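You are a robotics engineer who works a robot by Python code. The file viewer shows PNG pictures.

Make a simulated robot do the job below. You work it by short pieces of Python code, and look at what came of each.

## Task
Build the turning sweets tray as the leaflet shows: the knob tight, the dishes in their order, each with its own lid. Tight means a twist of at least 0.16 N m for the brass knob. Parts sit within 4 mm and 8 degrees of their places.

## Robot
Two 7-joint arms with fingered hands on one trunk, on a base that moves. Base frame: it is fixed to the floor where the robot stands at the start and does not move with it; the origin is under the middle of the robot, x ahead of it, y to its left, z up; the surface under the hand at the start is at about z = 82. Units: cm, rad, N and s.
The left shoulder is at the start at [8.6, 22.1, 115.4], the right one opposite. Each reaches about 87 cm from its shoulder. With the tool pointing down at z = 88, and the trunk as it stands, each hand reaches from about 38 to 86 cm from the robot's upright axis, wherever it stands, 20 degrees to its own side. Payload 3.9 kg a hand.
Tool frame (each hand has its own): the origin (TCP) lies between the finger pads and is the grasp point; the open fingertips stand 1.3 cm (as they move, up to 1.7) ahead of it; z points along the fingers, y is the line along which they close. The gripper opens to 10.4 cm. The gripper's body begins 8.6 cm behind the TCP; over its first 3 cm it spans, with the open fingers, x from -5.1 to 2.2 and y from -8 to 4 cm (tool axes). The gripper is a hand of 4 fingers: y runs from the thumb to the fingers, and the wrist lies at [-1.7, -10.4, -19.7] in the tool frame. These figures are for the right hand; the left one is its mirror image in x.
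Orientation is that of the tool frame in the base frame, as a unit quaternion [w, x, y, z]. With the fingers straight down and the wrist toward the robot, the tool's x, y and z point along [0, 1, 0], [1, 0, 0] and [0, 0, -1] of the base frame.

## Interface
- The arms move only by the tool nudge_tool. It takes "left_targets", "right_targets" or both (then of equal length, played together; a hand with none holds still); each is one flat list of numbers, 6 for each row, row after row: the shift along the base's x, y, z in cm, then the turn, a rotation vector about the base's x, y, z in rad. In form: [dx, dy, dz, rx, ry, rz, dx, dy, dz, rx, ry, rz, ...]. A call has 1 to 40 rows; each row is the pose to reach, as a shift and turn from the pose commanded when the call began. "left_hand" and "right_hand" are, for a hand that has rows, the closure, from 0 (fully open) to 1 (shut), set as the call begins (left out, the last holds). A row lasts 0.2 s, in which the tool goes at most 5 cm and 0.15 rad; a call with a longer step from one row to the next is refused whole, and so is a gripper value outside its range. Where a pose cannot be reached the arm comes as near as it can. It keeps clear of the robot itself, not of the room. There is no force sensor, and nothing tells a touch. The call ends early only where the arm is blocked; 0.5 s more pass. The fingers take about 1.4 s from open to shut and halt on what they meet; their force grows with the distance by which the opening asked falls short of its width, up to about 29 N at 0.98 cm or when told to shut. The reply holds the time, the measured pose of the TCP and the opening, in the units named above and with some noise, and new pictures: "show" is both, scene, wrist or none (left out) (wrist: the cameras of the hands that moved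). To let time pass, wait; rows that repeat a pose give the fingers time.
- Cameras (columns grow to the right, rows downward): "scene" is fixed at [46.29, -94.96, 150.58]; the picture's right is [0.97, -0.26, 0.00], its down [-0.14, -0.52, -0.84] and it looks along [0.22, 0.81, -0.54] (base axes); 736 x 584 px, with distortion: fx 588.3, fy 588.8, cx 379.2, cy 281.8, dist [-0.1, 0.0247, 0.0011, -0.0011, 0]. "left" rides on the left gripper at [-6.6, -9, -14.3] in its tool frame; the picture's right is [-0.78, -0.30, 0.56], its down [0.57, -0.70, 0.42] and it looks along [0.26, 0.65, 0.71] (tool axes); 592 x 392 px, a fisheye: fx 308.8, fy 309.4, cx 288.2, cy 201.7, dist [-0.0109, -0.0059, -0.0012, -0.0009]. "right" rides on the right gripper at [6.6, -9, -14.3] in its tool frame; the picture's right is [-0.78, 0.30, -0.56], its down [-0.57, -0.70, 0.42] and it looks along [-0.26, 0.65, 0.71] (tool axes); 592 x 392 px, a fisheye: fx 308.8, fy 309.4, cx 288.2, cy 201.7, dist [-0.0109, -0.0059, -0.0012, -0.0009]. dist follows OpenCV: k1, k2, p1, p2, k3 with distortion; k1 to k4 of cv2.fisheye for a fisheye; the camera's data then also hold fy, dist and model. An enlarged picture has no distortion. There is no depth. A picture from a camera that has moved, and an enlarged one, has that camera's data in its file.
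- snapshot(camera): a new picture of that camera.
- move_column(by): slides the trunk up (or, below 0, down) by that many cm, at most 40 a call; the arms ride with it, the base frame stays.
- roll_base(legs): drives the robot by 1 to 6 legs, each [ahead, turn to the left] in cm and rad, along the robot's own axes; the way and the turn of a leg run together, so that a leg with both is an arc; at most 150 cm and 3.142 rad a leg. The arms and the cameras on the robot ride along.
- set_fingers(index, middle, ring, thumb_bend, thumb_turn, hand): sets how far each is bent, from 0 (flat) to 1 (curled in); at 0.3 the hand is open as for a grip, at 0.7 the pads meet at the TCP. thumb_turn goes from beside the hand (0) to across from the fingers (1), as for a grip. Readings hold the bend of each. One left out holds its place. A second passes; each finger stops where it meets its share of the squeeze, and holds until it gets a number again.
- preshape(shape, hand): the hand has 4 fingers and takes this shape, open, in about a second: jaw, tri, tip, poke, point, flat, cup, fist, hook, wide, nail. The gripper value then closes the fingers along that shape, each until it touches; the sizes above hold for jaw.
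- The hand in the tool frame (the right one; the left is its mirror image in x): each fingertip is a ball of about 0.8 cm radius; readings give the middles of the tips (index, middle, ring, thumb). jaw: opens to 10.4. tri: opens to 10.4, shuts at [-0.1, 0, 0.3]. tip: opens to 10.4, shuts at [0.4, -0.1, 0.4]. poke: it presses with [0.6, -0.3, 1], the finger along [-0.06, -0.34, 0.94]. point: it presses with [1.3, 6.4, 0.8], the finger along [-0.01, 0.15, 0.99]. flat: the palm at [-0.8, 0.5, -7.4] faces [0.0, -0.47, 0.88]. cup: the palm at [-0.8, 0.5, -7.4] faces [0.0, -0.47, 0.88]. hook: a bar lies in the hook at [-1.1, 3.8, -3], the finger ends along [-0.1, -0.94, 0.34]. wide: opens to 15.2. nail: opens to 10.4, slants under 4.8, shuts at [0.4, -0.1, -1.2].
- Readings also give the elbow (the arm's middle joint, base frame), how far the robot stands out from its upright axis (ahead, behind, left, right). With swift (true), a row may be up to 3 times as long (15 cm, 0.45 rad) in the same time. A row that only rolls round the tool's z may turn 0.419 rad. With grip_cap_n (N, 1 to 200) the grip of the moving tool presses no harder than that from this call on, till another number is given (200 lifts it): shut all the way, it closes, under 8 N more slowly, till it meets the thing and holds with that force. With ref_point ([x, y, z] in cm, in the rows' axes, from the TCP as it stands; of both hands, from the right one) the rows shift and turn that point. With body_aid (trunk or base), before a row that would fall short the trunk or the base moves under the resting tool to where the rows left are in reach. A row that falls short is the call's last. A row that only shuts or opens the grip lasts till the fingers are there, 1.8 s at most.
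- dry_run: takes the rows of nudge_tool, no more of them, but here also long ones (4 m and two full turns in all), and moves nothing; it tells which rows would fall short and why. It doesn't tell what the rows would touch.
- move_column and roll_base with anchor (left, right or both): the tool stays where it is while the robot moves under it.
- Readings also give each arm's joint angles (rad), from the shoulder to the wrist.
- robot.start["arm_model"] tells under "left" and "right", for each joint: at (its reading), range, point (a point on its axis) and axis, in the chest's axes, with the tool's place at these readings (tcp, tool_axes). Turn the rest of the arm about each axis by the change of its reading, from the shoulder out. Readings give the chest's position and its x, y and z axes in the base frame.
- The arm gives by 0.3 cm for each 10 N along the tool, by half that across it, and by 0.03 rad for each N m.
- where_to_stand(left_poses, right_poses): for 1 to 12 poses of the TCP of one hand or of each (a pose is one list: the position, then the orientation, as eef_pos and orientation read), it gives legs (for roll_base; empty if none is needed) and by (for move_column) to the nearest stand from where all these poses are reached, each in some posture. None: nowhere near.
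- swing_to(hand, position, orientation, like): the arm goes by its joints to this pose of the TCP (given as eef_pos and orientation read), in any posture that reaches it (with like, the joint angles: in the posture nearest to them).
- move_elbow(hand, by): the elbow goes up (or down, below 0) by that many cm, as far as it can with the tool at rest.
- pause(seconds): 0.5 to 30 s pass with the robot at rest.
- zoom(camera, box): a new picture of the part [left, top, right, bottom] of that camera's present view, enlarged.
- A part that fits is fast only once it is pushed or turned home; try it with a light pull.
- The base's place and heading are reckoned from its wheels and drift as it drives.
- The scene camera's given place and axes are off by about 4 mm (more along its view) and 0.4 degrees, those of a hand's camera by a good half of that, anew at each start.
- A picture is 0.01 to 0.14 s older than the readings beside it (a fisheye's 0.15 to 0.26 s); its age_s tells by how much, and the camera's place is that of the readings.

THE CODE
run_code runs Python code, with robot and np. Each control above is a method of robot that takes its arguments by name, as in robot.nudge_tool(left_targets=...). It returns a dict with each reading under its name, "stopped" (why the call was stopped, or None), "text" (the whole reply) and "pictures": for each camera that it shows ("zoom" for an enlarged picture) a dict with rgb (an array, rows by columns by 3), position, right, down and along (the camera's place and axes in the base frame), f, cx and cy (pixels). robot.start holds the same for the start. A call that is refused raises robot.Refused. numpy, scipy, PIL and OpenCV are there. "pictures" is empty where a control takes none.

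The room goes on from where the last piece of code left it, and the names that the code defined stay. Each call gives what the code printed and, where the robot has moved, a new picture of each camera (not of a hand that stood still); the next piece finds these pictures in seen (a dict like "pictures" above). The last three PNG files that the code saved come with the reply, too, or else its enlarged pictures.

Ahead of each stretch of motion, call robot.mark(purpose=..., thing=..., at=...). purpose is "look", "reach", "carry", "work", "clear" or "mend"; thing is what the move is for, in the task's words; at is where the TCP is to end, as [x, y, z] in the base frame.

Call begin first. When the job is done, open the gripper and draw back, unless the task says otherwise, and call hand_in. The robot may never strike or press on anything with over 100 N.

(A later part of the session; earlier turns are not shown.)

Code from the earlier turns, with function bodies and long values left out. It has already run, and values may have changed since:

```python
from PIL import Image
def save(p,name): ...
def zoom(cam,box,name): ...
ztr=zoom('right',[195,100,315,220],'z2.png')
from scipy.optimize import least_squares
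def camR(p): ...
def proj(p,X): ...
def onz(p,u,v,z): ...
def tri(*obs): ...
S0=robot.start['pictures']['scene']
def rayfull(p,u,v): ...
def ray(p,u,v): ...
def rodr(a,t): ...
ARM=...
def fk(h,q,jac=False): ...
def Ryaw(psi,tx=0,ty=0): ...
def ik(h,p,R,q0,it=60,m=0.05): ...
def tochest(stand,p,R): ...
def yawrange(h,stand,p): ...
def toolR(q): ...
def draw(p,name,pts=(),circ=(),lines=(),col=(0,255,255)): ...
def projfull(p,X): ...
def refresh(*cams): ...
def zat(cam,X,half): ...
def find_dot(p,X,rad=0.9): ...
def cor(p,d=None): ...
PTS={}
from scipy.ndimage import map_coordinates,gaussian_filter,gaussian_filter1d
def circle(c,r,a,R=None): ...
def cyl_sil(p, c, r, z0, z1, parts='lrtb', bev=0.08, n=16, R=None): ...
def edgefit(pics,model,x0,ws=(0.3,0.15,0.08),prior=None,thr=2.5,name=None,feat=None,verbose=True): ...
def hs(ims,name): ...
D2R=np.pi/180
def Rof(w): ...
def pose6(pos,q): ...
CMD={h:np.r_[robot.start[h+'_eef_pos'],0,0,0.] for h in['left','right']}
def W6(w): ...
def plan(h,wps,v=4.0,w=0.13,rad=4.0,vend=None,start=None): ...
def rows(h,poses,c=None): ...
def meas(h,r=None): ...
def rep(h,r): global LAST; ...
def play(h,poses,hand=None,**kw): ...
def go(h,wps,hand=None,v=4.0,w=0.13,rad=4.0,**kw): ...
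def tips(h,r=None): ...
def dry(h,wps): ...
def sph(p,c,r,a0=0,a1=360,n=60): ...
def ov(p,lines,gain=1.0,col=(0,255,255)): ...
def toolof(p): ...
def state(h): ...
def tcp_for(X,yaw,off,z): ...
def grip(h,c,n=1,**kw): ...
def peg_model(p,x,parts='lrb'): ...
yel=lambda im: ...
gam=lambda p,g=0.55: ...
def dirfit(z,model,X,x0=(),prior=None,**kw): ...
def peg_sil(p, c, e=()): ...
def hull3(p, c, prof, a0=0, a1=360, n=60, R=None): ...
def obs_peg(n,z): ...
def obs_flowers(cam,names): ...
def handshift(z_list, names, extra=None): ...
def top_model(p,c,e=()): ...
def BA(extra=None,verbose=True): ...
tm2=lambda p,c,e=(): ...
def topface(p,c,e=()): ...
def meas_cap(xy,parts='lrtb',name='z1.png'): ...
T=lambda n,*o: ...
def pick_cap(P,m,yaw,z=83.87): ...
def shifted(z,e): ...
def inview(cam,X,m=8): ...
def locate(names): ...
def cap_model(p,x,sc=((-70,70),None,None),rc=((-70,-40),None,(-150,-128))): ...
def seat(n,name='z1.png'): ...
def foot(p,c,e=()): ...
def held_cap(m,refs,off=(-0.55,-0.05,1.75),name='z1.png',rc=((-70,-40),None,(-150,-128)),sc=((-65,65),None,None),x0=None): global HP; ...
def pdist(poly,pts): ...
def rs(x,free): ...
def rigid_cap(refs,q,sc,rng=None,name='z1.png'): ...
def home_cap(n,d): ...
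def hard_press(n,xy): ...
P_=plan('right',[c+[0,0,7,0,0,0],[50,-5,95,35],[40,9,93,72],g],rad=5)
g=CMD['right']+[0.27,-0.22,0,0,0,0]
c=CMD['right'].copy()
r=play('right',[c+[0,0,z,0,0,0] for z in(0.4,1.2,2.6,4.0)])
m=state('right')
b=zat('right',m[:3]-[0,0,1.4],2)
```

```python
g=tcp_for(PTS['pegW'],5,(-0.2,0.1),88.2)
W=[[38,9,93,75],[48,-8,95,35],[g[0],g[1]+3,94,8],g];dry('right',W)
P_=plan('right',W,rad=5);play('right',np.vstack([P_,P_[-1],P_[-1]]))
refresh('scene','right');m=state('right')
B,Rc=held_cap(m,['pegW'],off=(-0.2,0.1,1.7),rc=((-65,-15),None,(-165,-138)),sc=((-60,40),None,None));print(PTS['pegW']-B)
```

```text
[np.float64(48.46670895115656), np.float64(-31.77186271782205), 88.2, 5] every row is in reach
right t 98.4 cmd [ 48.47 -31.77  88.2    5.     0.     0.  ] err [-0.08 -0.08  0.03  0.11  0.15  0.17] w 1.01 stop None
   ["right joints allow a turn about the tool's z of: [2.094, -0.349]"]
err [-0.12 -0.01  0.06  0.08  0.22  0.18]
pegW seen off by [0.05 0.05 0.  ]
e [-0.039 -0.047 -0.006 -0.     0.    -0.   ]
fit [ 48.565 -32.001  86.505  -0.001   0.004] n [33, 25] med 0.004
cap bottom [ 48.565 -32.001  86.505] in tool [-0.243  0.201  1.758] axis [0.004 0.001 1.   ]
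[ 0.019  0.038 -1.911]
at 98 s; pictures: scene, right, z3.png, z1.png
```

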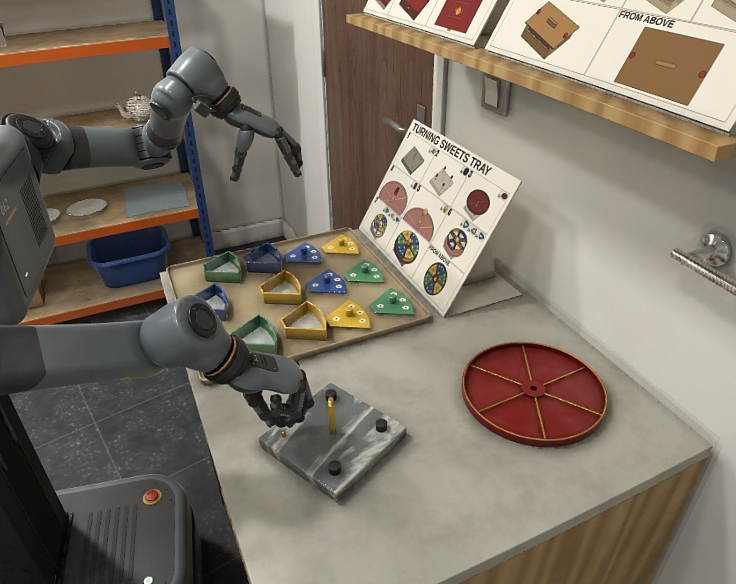

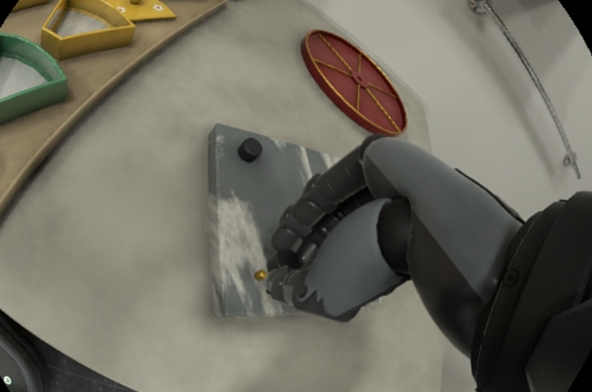

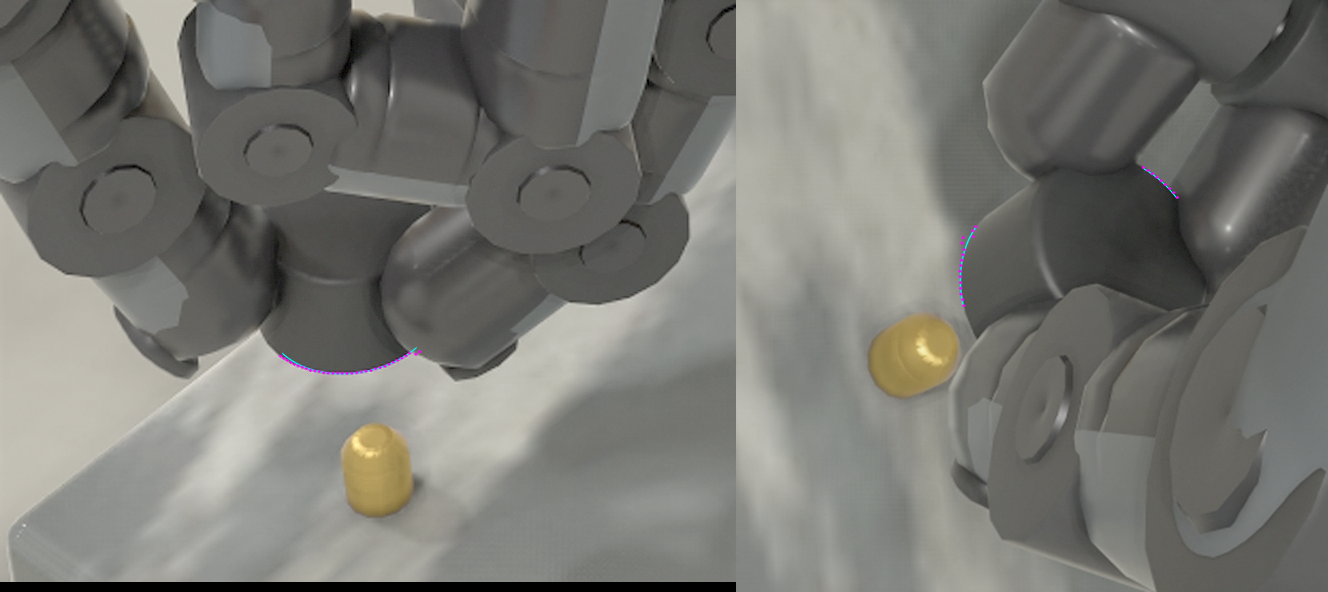

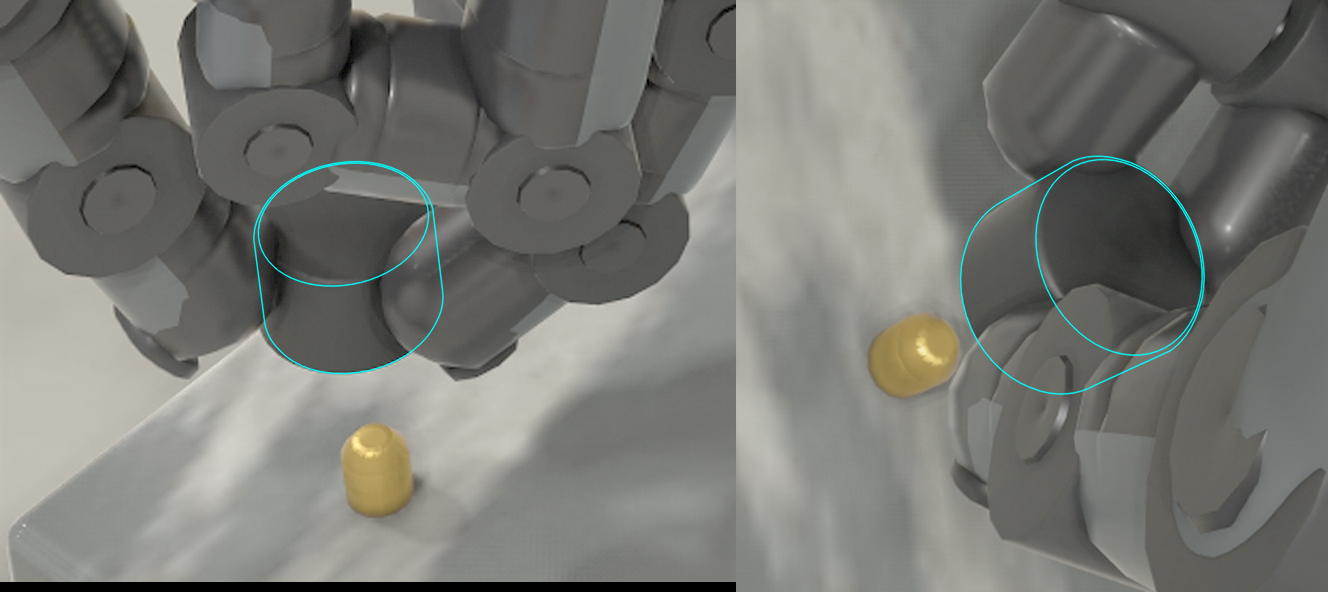

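```python
robot.mark(purpose='work',thing='press fourth black cap home on its peg',at=[48.5,-31.65,84.7])
c=CMD['right']+[0.02,0.03,0,0,0,0];c[2]=0
r=play('right',[c+[0,0,z,0,0,0] for z in(87.7,87.0,86.5,86.2,85.9,85.6,85.35)]);print(r['right_fingertips'])
refresh('scene');z=seat('pegW','z2.png')
```

```text
right t 100.1 cmd [ 48.49 -31.74  85.35   5.     0.     0.  ] err [ 0.06 -0.1   0.29  0.11  0.08  0.08] w 1.0 stop None
   ["right joints allow a turn about the tool's z of: [2.094, -0.349]"]
[[0.75, 1.25, 0.38], [-1.11, 1.06, 0.31], [-2.95, -0.47, -6.4], [0.04, -1.29, 0.4]]
at 100 s; pictures: scene, right, z2.png
```

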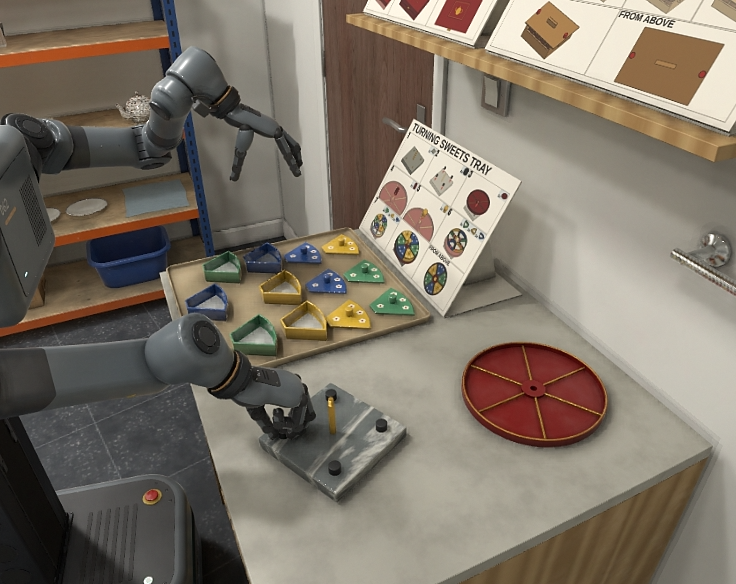

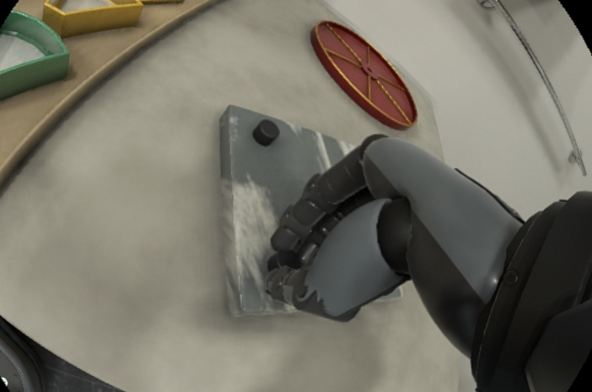

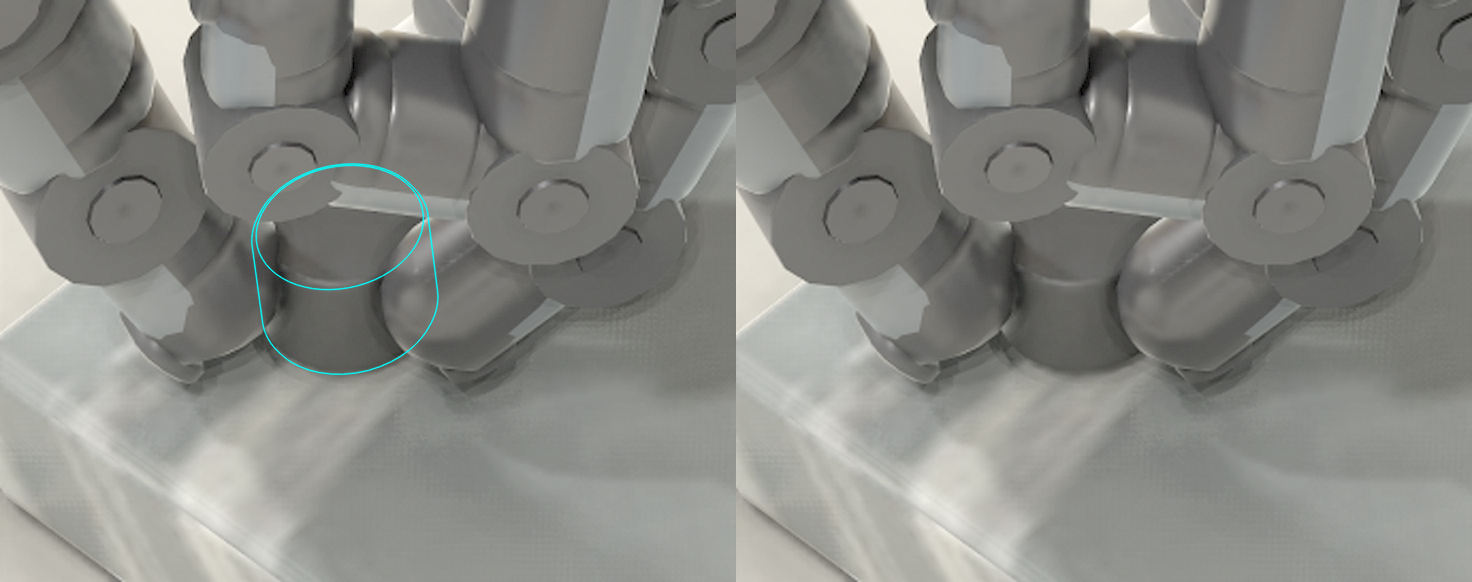

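```python
c=c+[0.03,0.12,0,0,0,0]
play('right',[c+[0,0,z,0,0,0] for z in(85.6,85.85)],hand=0.795,grip_cap_n=22)
r=play('right',[c+[0,0,z,0,0,0] for z in(85.85,)],hand=1.0);print(r['right_fingertips'])
r=play('right',[c+[0,0,z,0,0,0] for z in(85.5,85.15,84.85,84.7,84.7)]);print(r['right_fingertips'])
refresh('scene');z=seat('pegW','z2.png')
r=play('right',[c+[0,0,z,0,0,0] for z in(85.1,85.4,85.65,85.85,86.05)],hand=1.0,grip_cap_n=2.5);print(r['right_fingertips'])
refresh('scene');z=seat('pegW')
```

```text
right t 101.0 cmd [ 48.52 -31.62  85.85   5.     0.     0.  ] err [-0.01 -0.19  0.02  0.11  0.24  0.09] w 1.49 stop None
   ["right joints allow a turn about the tool's z of: [2.094, -0.349]"]
right t 101.9 cmd [ 48.52 -31.62  85.85   5.     0.     0.  ] err [ 0.   -0.08  0.16  0.11  0.24  0.09] w 0.92 stop None
   ["right joints allow a turn about the tool's z of: [2.094, -0.349]"]
[[0.73, 1.05, 0.4], [-1.16, 1.31, 0.32], [-2.99, -0.71, -5.49], [0.03, -1.27, 0.27]]
right t 103.1 cmd [ 48.52 -31.62  84.7    5.     0.     0.  ] err [-0.06  0.07  0.88  0.35 -0.4  -0.1 ] w 0.89 stop None
   ["right joints allow a turn about the tool's z of: [2.094, -0.349]"]
[[0.85, 0.98, 0.27], [-1.15, 1.24, 0.32], [-3.0, -0.55, -6.38], [0.03, -1.27, 0.27]]
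right t 104.6 cmd [ 48.52 -31.62  86.05   5.     0.     0.  ] err [ 0.    0.08 -0.06  0.11  0.15  0.17] w 0.82 stop None
   ["right joints allow a turn about the tool's z of: [2.094, -0.349]"]
[[0.75, 1.21, 0.4], [-1.09, 1.28, 0.4], [-3.03, -0.53, -6.11], [-0.04, -1.5, 0.29]]
at 105 s; pictures: scene, right, z2.png, z1.png
```

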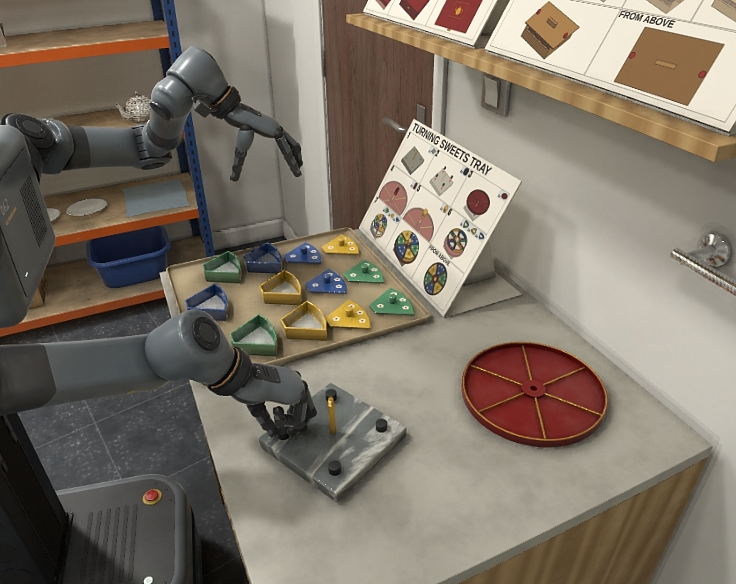

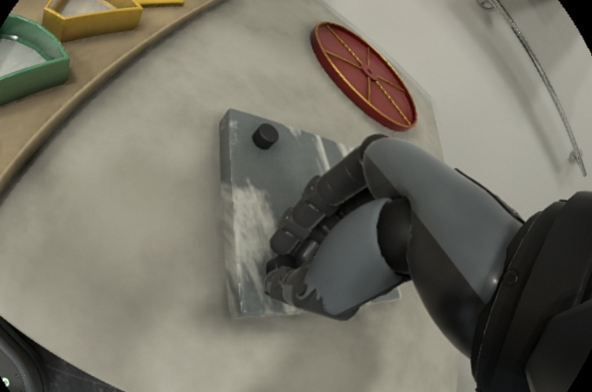

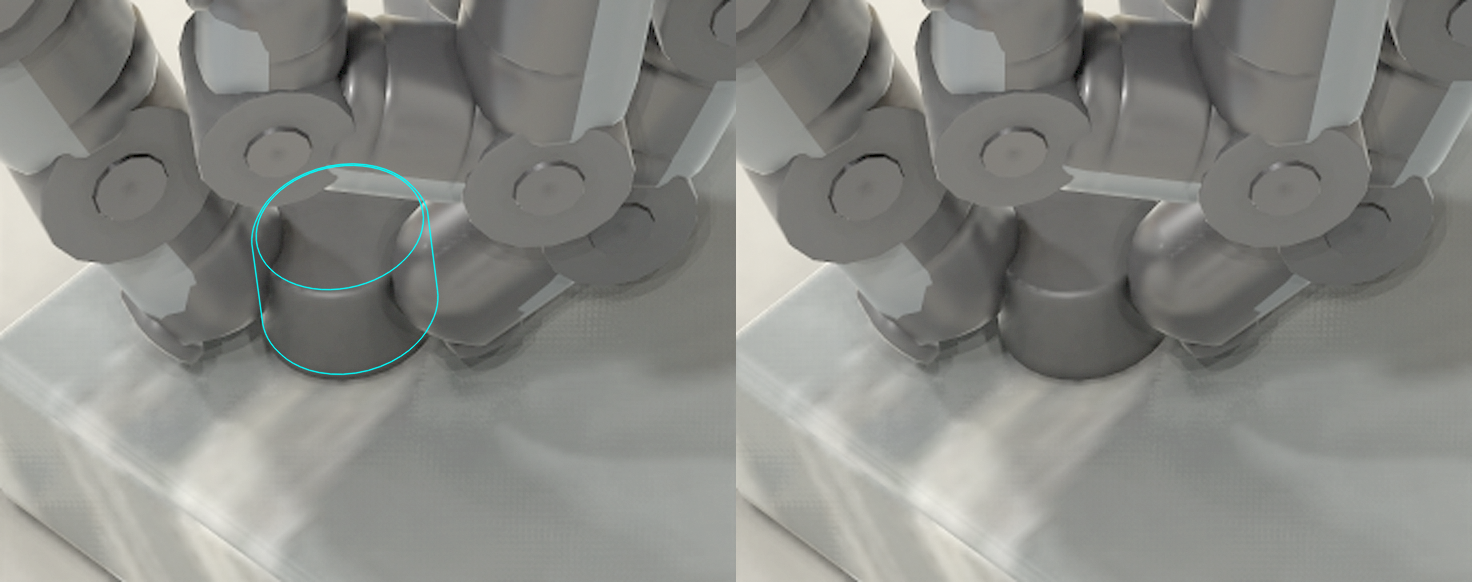

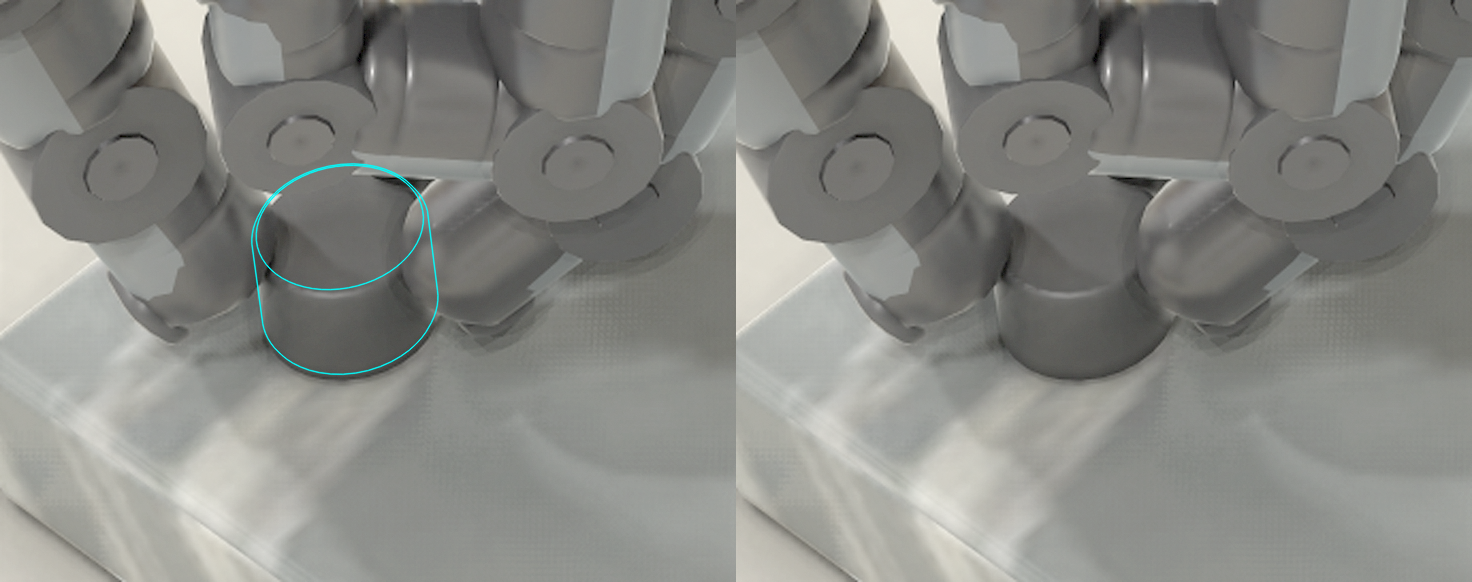

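```python
refresh('scene','right')
t1=zat('scene',[90.3,-31.7,83],12.5);t2=zat('scene',[90.3,-31.7,83],3);t3=zat('scene',[80,-32,83],3)
def arc(p,c,r,z,a0,a1,n=60):
    v=np.array(p['position'])[:2]-c[:2];a=np.arctan2(v[1],v[0]);return circle([c[0],c[1],z],r,a+np.linspace(a0,a1,n)*D2R)
x=edgefit([cor(t2),cor(ztr)],lambda p,x:[arc(p,x,x[3],x[2],0,360),arc(p,x,x[4],x[2],100,260)],[90.35,-31.7,82.88,0.55,2.0],ws=(0.2,0.1,0.05),name='z1.png');HUB=x
gold=lambda im:(im[...,1:2]*1.0)
x=edgefit([cor(t1),cor(ztr)],lambda p,x:[arc(p,x,x[3],x[2],0,360,120)-[0,0,0],arc(p,x,x[4],x[2],0,360,120)],[*HUB[:2],83.7,11.5,11.85],ws=(0.17,0.1),name='z2.png',feat=gold);RIM=x
save(gam(t3,0.7),'z3.png')
```

```text
fit [ 90.329 -31.685  82.805   0.569   1.998] n [51, 120] med 0.006
fit [ 90.349 -31.667  83.317  11.68   11.767] n [200, 181] med 0.044
at 105 s; pictures: z1.png, z2.png, z3.png
```

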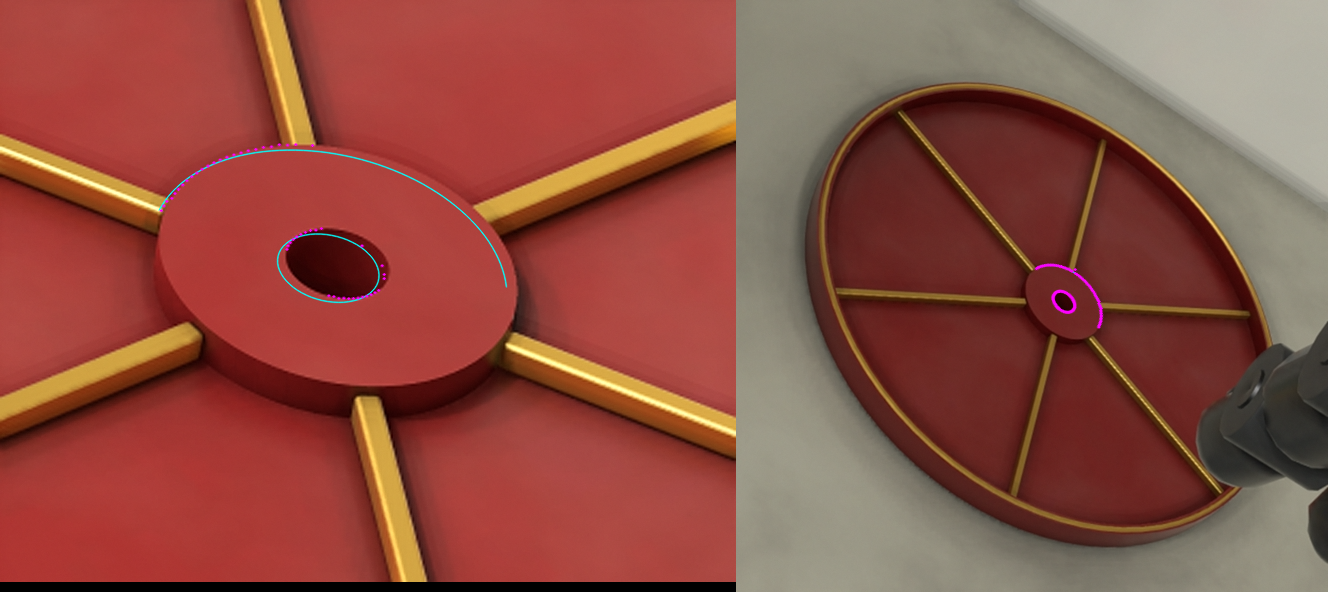

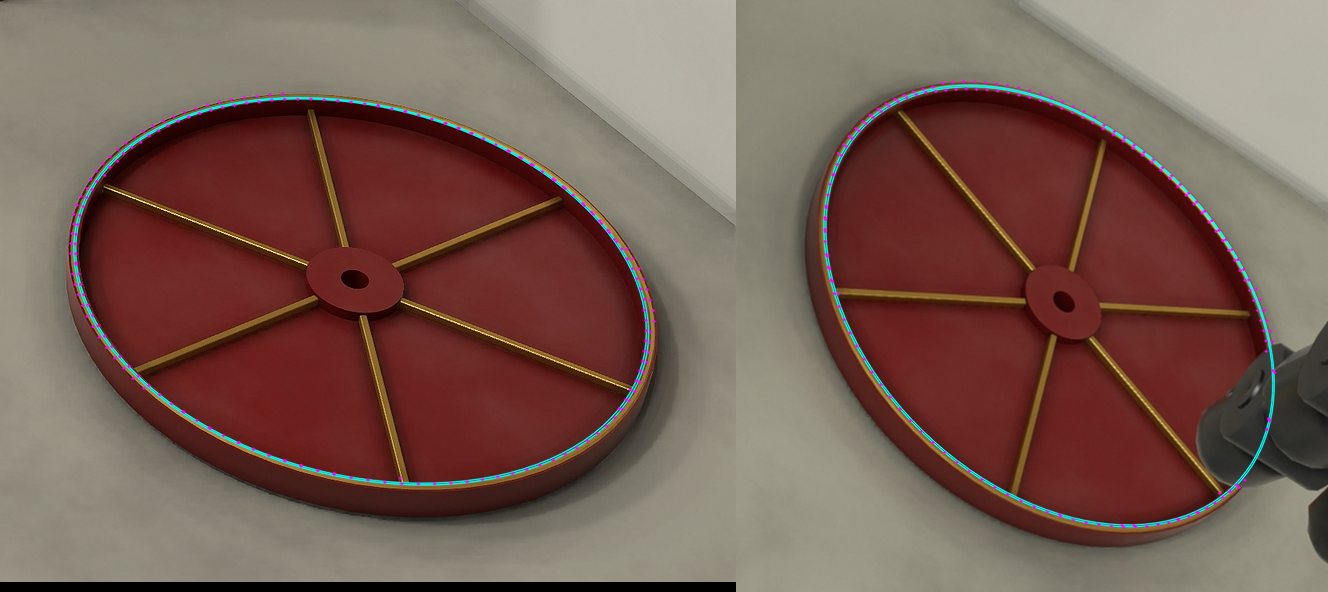

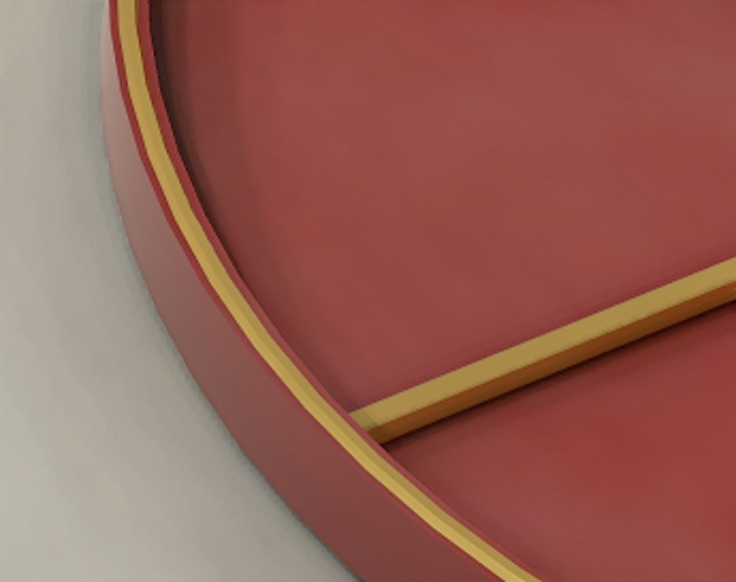

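```python
t2c=cor(t2);t1c=cor(t1);t3c=cor(t3)
H0,_=tri((t2c,337.5,264),(cor(ztr),328,301));print('hole top',H0,_)
# put the axis on the scene ray
o,d=ray(t2c,337.5,264);H0=o+d*((H0-o)@d);print(H0)
x=edgefit([t2c],lambda p,x:[arc(p,H0,x[0],H0[2],0,360),arc(p,H0,x[1],H0[2],100,260),arc(p,H0,x[1],x[2],-60,60)],[0.57,2.0,H0[2]-0.5],ws=(0.15,0.08,0.05),name='z1.png')
def ridge(p,c,r,z,n=180,w=0.5):
    a=np.linspace(0,2*np.pi,n,endpoint=False);rr=r+np.linspace(-w,w,41);P=np.stack([c[0]+rr[None]*np.cos(a)[:,None],c[1]+rr[None]*np.sin(a)[:,None],np.full((n,41),z)],-1)
    u=proj(p,P);im=p['rgb'].astype(float);f=np.clip(im[...,1]-im[...,2]-12,0,None)
    g=map_coordinates(f,[u[...,1],u[...,0]],order=1);g=np.clip(g-0.5*g.max(1,keepdims=True),0,None)*(g.max(1,keepdims=True)>12)
    ok=g.sum(1)>0;return ((u*g[...,None]).sum(1)/(g.sum(1)[:,None]+1e-9))[ok]
U=ridge(t1c,H0,11.75,83.4)
s=least_squares(lambda x:np.linalg.norm(np.array([onz(t1c,*u,x[0]) for u in U])[:,:2]-H0[:2],axis=1)-x[1],[83.4,11.75],loss='cauchy',f_scale=0.03);print('gold ring z,r',s.x,np.median(abs(s.fun)));ZR,RG=s.x
y=edgefit([t1c],lambda p,x:[arc(p,H0,x[0],x[1],-75,75),arc(p,H0,x[0],ZR,105,255),arc(p,H0,x[2],x[3],125,235),arc(p,H0,x[2],ZR,-75,75)],[12.0,81.8,11.55,82.35],ws=(0.15,0.08),name='z2.png')
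RIBS=[]
for uv in[(105,187),(311,111),(560,201),(629,387),(404,481),(137,371)]:
    P=onz(t1c,*uv,H0[2]-0.15);RIBS.append(np.degrees(np.arctan2(P[1]-H0[1],P[0]-H0[0])))
print(np.round(RIBS,1))
```

```text
hole top [ 90.422 -31.692  82.799] [0.041, 0.041]
[ 90.451 -31.682  82.827]
fit [ 0.581  2.02  82.346] n [176] med 0.005
gold ring z,r [83.282 11.854] 0.021513143259825895
fit [12.071 81.828 11.715 82.271] n [234] med 0.013
[ 132.4   72.1   11.5  -47.6 -108.1 -167.8]
at 105 s; pictures: z1.png, z2.png
```

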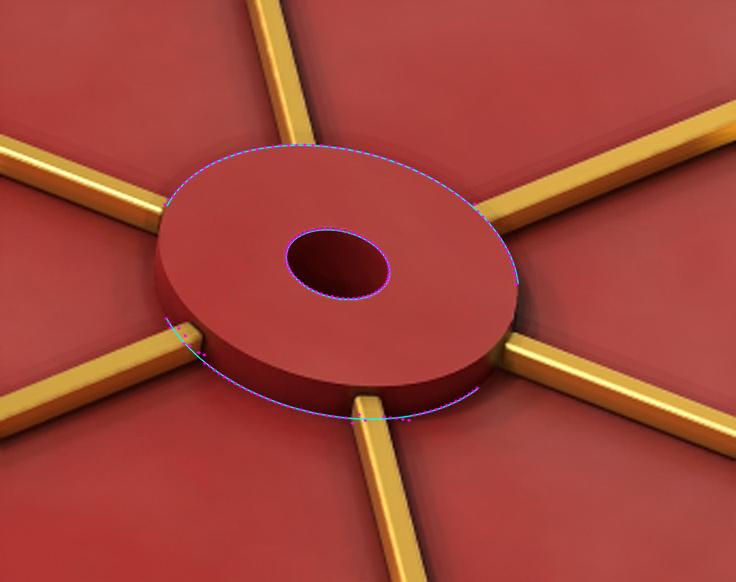

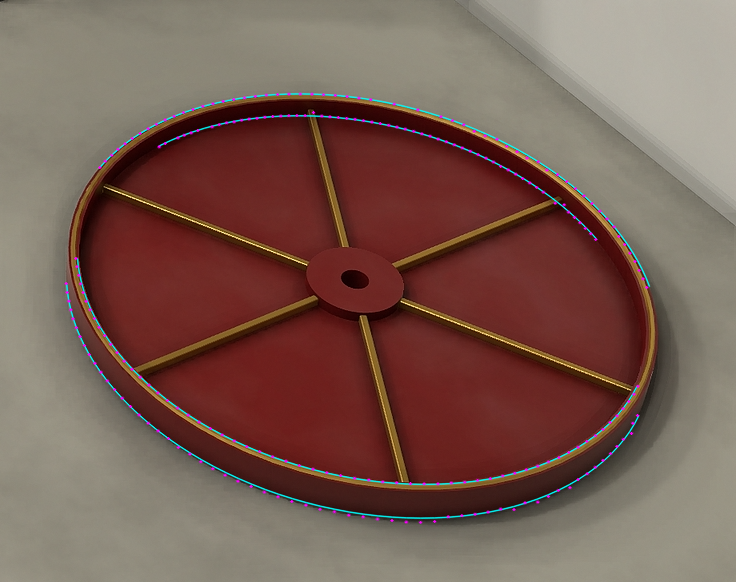

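```python
Sc=dict(S0);Sc['cam']='scene';Sc=cor(Sc)
ze=zat('scene',[72,-7,82.5],12);zeC=cor(ze);save(ze,'z1.png')
def feas(h,stand,w,q0=None,m=0.06):
    best=(None,9)
    seeds=[q0] if q0 is not None else []
    seeds+=[ARM[h]['at'].copy(),np.array([0.9,0.4,-1.2,1.3,0.4,-0.9,1.2]),np.array([0.6,1.2,-0.6,1.5,1.0,-0.9,0.6])]
    for s in seeds:
        q,e=ik(h,*tochest(stand,w[:3],Rof(W6(w))),s,120,m)
        if e<best[1]:best=(q,e)
        if e<0.05:break
    return best
def side(C,ax,z):
    # TCP poses of both hands for the side squeeze; ax = direction from the centre to the left hand
    out={}
    for h,s in(('left',1),('right',-1)):
        a=(ax if s==1 else ax-180)*D2R;mid=np.array(C[:2])+11.3*np.array([np.cos(a),np.sin(a)]);yaw=ax-90+s*5.8
        o=Ryaw(yaw*D2R)@np.array([-s*0.58,-0.08,0]);out[h]=[mid[0]-o[0],mid[1]-o[1],z,yaw]
    return out
for zc in[114.8,105]:
  for C in[(72,-20.6),(74,-21),(76,-22)]:
    print(zc,C,[(ax,*[round(float(feas(h,(0,0,0,zc),side(C,ax,83.2)[h])[1]),1) for h in('left','right')]) for ax in(75,90,105,120,135)])
  print(zc,'dest',[(ax,*[round(float(feas(h,(0,0,0,zc),side((55.9,-33.2),ax,z)[h])[1]),1) for h in('left','right') for z in(86.3,93.5)]) for ax in(75,90,105,120,135)])
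```

```text
114.8 (72, -20.6) [(75, 0.0, 0.0), (90, 0.0, 0.0), (105, 0.0, 0.0), (120, 0.0, 0.0), (135, 0.0, 2.9)]
114.8 (74, -21) [(75, 1.5, 0.0), (90, 0.0, 0.0), (105, 0.0, 0.0), (120, 0.0, 0.9), (135, 0.8, 4.4)]
114.8 (76, -22) [(75, 3.7, 0.0), (90, 1.7, 0.0), (105, 0.7, 0.0), (120, 1.1, 2.8), (135, 2.8, 6.1)]
114.8 dest [(75, 0.0, 0.0, 0.0, 0.0), (90, 0.0, 0.0, 0.0, 0.0), (105, 0.0, 0.0, 0.0, 0.0), (120, 0.0, 0.0, 0.0, 0.0), (135, 0.7, 0.0, 0.0, 0.0)]
105 (72, -20.6) [(75, 0.0, 0.0), (90, 0.0, 0.0), (105, 0.0, 0.0), (120, 0.0, 0.0), (135, 0.0, 2.0)]
105 (74, -21) [(75, 0.1, 0.0), (90, 0.0, 0.0), (105, 0.0, 0.0), (120, 0.0, 0.0), (135, 0.0, 4.1)]
105 (76, -22) [(75, 3.2, 0.0), (90, 0.2, 0.0), (105, 0.0, 0.0), (120, 0.0, 2.1), (135, 1.5, 5.7)]
105 dest [(75, 0.0, 0.0, 0.0, 0.0), (90, 0.0, 0.0, 0.0, 0.0), (105, 0.0, 0.0, 0.0, 0.0), (120, 0.0, 0.0, 0.0, 0.0), (135, 0.0, 0.0, 0.0, 0.0)]
at 105 s; pictures: z1.png
```

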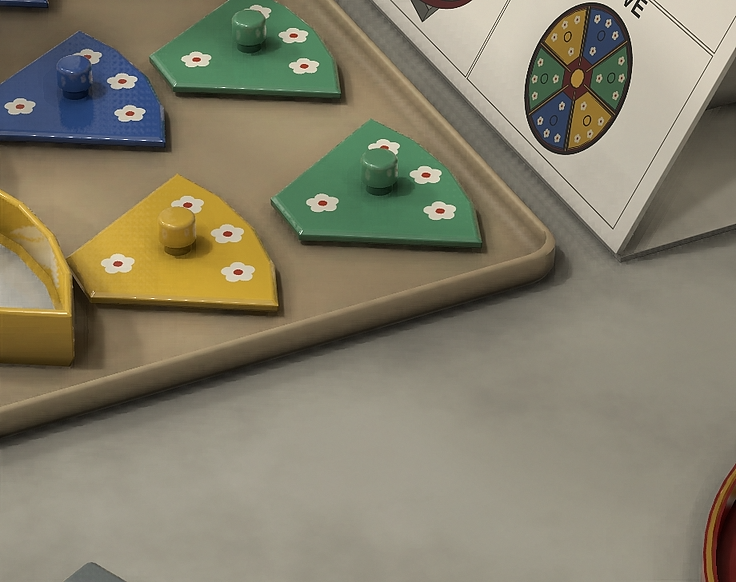

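```python
TE=[onz(zeC,5,434,81.85),onz(zeC,515,287,81.85)];print(TE,onz(zeC,555,255,81.85),'leaflet',onz(zeC,622,260,81.85),'marble N',onz(zeC,91,563,83.8))
pc=np.mean([PTS[n][:2] for n in['pegN','pegE','pegS','pegW']],axis=0);print(pc)
MC=[pc+(PTS[n][:2]-pc)*11.0/7.4 for n in['pegN','pegE','pegS','pegW']];print(MC)
def clear(C):
    C=np.array(C);t=(TE[1]-TE[0])[:2];t/=np.linalg.norm(t);a=np.cross(np.r_[C-TE[0][:2],0],np.r_[t,0])[2]
    t=MC[1]-MC[0];t/=np.linalg.norm(t);b=np.cross(np.r_[t,0],np.r_[C-MC[0],0])[2];return round(a-12.05,1),round(b-12.05,1)
for C in[(73.5,-21.5),(74,-22),(74.5,-22),(75,-22)]:
    print(C,clear(C))
    for ax in(95,102):
        w=side(C,ax,83.2)
        l=W6(w['left']);dry('left',[[62,0,97,5],l+[0,1.2,5,0,0,0],l+[0,1.2,0,0,0,0],l+[0,-1,0,0,0,0]])
        l=W6(w['right']);dry('right',[[48.5,-31.6,95,5],[62,-32,95,5],l+[0,-1.2,5,0,0,0],l+[0,-1.2,0,0,0,0],l+[0,1,0,0,0,0]])
```

```text
[array([ 56.23 , -11.938,  81.85 ]), array([78.574, -8.107, 81.85 ])] [80.96  -6.385 81.85 ] leaflet [83.595 -7.491 81.85 ] marble N [ 57.709 -22.259  83.8  ]
[ 55.883 -33.159]
[array([ 57.671, -22.301]), array([ 66.734, -34.938]), array([ 54.096, -44.017]), array([ 45.033, -31.38 ])]
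(73.5, -21.5) (np.float64(0.3), np.float64(1.3))
[ 72.485 -10.658  83.2    10.8     0.      0.   ] every row is in reach
[ 74.557 -32.338  83.2    -0.8     0.      0.   ] every row is in reach
[ 71.049 -10.87   83.2    17.8     0.      0.   ] every row is in reach
[ 75.992 -32.121  83.2     6.2     0.      0.   ] every row is in reach
(74, -22) (np.float64(0.9), np.float64(1.4))
[ 72.985 -11.158  83.2    10.8     0.      0.   ] every row is in reach
[ 75.057 -32.838  83.2    -0.8     0.      0.   ] every row is in reach
[ 71.549 -11.37   83.2    17.8     0.      0.   ] every row is in reach
[ 76.492 -32.621  83.2     6.2     0.      0.   ] every row is in reach
(74.5, -22) (np.float64(1.0), np.float64(1.8))
[ 73.485 -11.158  83.2    10.8     0.      0.   ] left hand would fall short: row 13 (row 13: the arm is stretched; short by 0.7 cm and 0.0 rad; the last pose is in reach with the trunk moved by -5.0 cm; with body_aid the robot looks for a place from which the rows are in reach)
[ 75.557 -32.838  83.2    -0.8     0.      0.   ] every row is in reach
[ 72.049 -11.37   83.2    17.8     0.      0.   ] every row is in reach
[ 76.992 -32.621  83.2     6.2     0.      0.   ] every row is in reach
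(75, -22) (np.float64(1.0), np.float64(2.2))
[ 73.985 -11.158  83.2    10.8     0.      0.   ] left hand would fall short: row 12, 13 (row 12: the arm is stretched; short by 0.8 cm and 0.0 rad; the last pose is in reach with the trunk moved by -5.0 cm; with body_aid the robot looks for a place from which the rows are in reach)
[ 76.057 -32.838  83.2    -0.8     0.      0.   ] every row is in reach
[ 72.549 -11.37   83.2    17.8     0.      0.   ] left hand would fall short: row 13 (row 13: the arm is stretched; short by 0.8 cm and 0.0 rad; the last pose is in reach with the trunk moved by -5.0 cm; with body_aid the robot looks for a place from which the rows are in reach)
[ 77.492 -32.621  83.2     6.2     0.      0.   ] every row is in reach
at 105 s; pictures: scene
```

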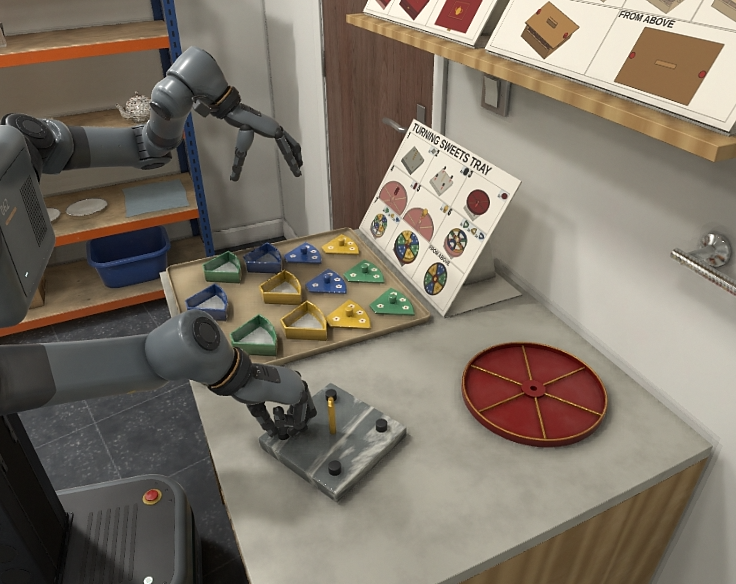

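```python
CT=np.array([74.1,-22.1]);dv=CT-H0[:2];LD=np.linalg.norm(dv);dv/=LD
idx0=H0[:2]+10.3*dv
gD=tcp_for(idx0,-10,(1.19,5.8),88.5);print(gD,LD)
W=[CMD['right']+[0,0,9,0,0,0],[66,-28,95,-5],gD];dry('right',W+[gD[:2]+[83.5,-10]])
robot.mark(purpose='reach',thing='red turntable, near rim',at=[gD[0],gD[1],83.55])
P_=plan('right',W,rad=4);play('right',P_,hand=0.72,grip_cap_n=200)
r=robot.preshape(shape='tip',hand='right');rep('right',r);print(r['right_fingertips'])
refresh('scene','right');m=state('right')
a=zat('scene',tips('right')[0]-[0,0,2],6);hs([ov(gam(cor(a),.7),[sph(cor(a),t,0.8) for t in tips('right')])],'z1.png')
```

```text
[np.float64(75.6461213097262), np.float64(-26.63923459479561), 88.5, -10] 18.95199261393844
[np.float64(75.6461213097262), np.float64(-26.63923459479561), 83.5, -10] every row is in reach
right t 107.5 cmd [ 75.65 -26.64  88.5  -10.     0.     0.  ] err [-0.13  0.01 -0.04 -0.14  0.25  0.06] w 2.92 stop None
   ["right joints allow a turn about the tool's z of: [1.222, -1.047]"]
right t 108.4 cmd [ 75.65 -26.64  88.5  -10.     0.     0.  ] err [-0.18 -0.02  0.01 -0.14  0.09  0.07] w 9.04 stop None
[[1.19, 5.81, 0.27], [-1.09, -0.35, -4.24], [-2.94, -0.65, -5.37], [0.02, -5.9, 0.08]]
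err [-0.17 -0.05  0.08 -0.22  0.09  0.06]
at 109 s; pictures: scene, right, z1.png
```

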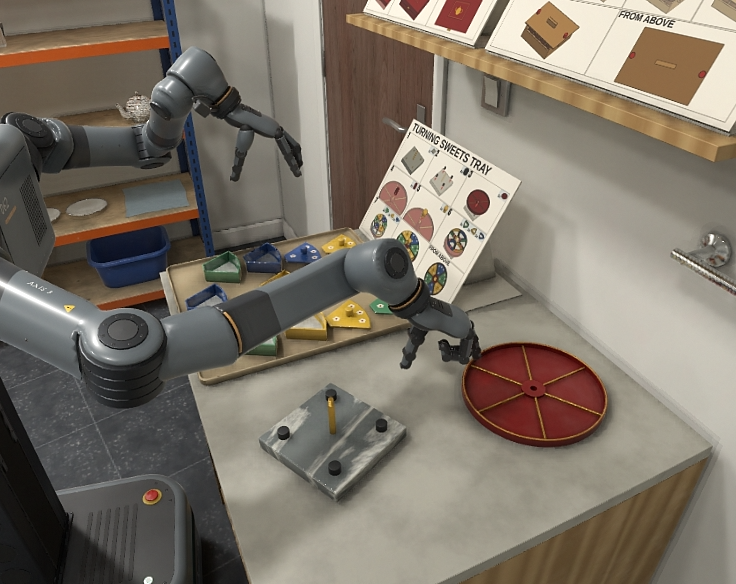

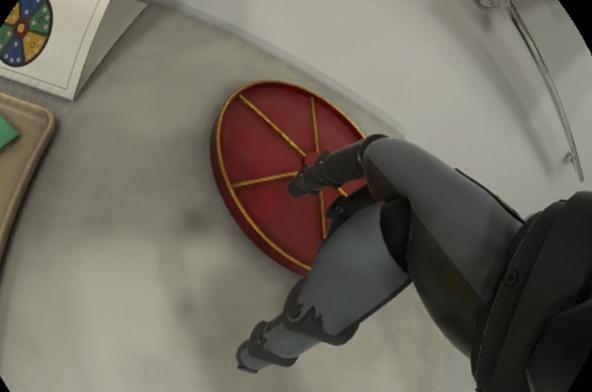

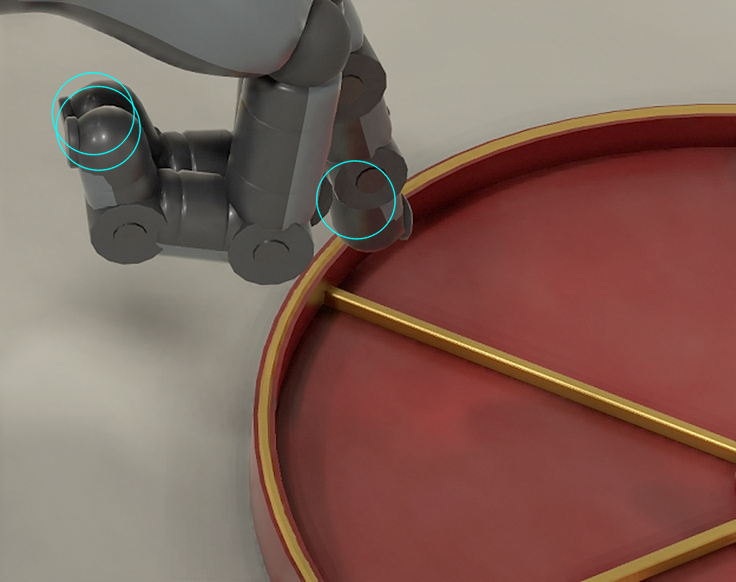

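```python
c=CMD['right'].copy();c[2]=83.55
go('right',[c],v=2.0)
refresh('scene');a=zat('scene',tips('right')[0],3);save(gam(a,.7),'z2.png')
robot.mark(purpose='work',thing='draw the red turntable within reach of both hands',at=[*(c[:2]+dv*(LD+0.65)).tolist(),83.55])
e_=c.copy();e_[:2]+=dv*(LD+0.65-2)
ss=[0.3,0.8,1.6,2.9,4.5,6.3,8.1,9.9,11.7,13.5,15.1,16.4,17.2,LD+0.65-2]
play('right',[c+np.r_[dv*s,0,0,0,0] for s in ss])
def disc(C0,z0=ZR,name='z1.png',free_z=False,mask=None):
    z=zat('scene',[C0[0],C0[1],z0],13);p=cor(z);c=np.array([C0[0],C0[1],z0,0,0.])
    for w in(1.5,0.6,0.35):
        U=ridge(p,c,RG,c[2],w=w)
        def rs(x):
            cc=np.r_[x[:2],x[2] if free_z else z0];return np.linalg.norm(np.array([onz(p,*u,cc[2]) for u in U])[:,:2]-cc[:2],axis=1)-RG
        s=least_squares(rs,c[:3],loss='cauchy',f_scale=0.05);c[:3]=s.x if free_z else [*s.x[:2],z0]
    print('disc',c[:3],'n',len(U),'med',np.median(abs(s.fun)).round(3))
    im=ov(p,[circle(c[:3],RG,np.linspace(0,6.29,120))]);Image.fromarray(im).save(name);return c[:3],p
refresh('scene');C1,p=disc(CT-2*dv);print(clear(C1[:2]),CT-C1[:2])
```

```text
right t 112.0 cmd [ 75.65 -26.64  83.55 -10.     0.     0.  ] err [-0.05  0.09  0.16 -0.14  0.09  0.07] w 9.05 stop None
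   ["right joints allow a turn about the tool's z of: [1.047, -1.047]"]
right t 115.5 cmd [ 60.46 -17.74  83.55 -10.     0.     0.  ] err [ 0.09 -0.12  0.28 -0.3  -0.38  0.28] w 9.04 stop None
   ["right joints allow a turn about the tool's z of: [1.92, -3.84]"]
disc [ 75.114 -23.371  83.282] n 172 med 0.005
(np.float64(2.4), np.float64(1.5)) [-1.014  1.271]
at 116 s; pictures: scene, right, z2.png, z1.png
```

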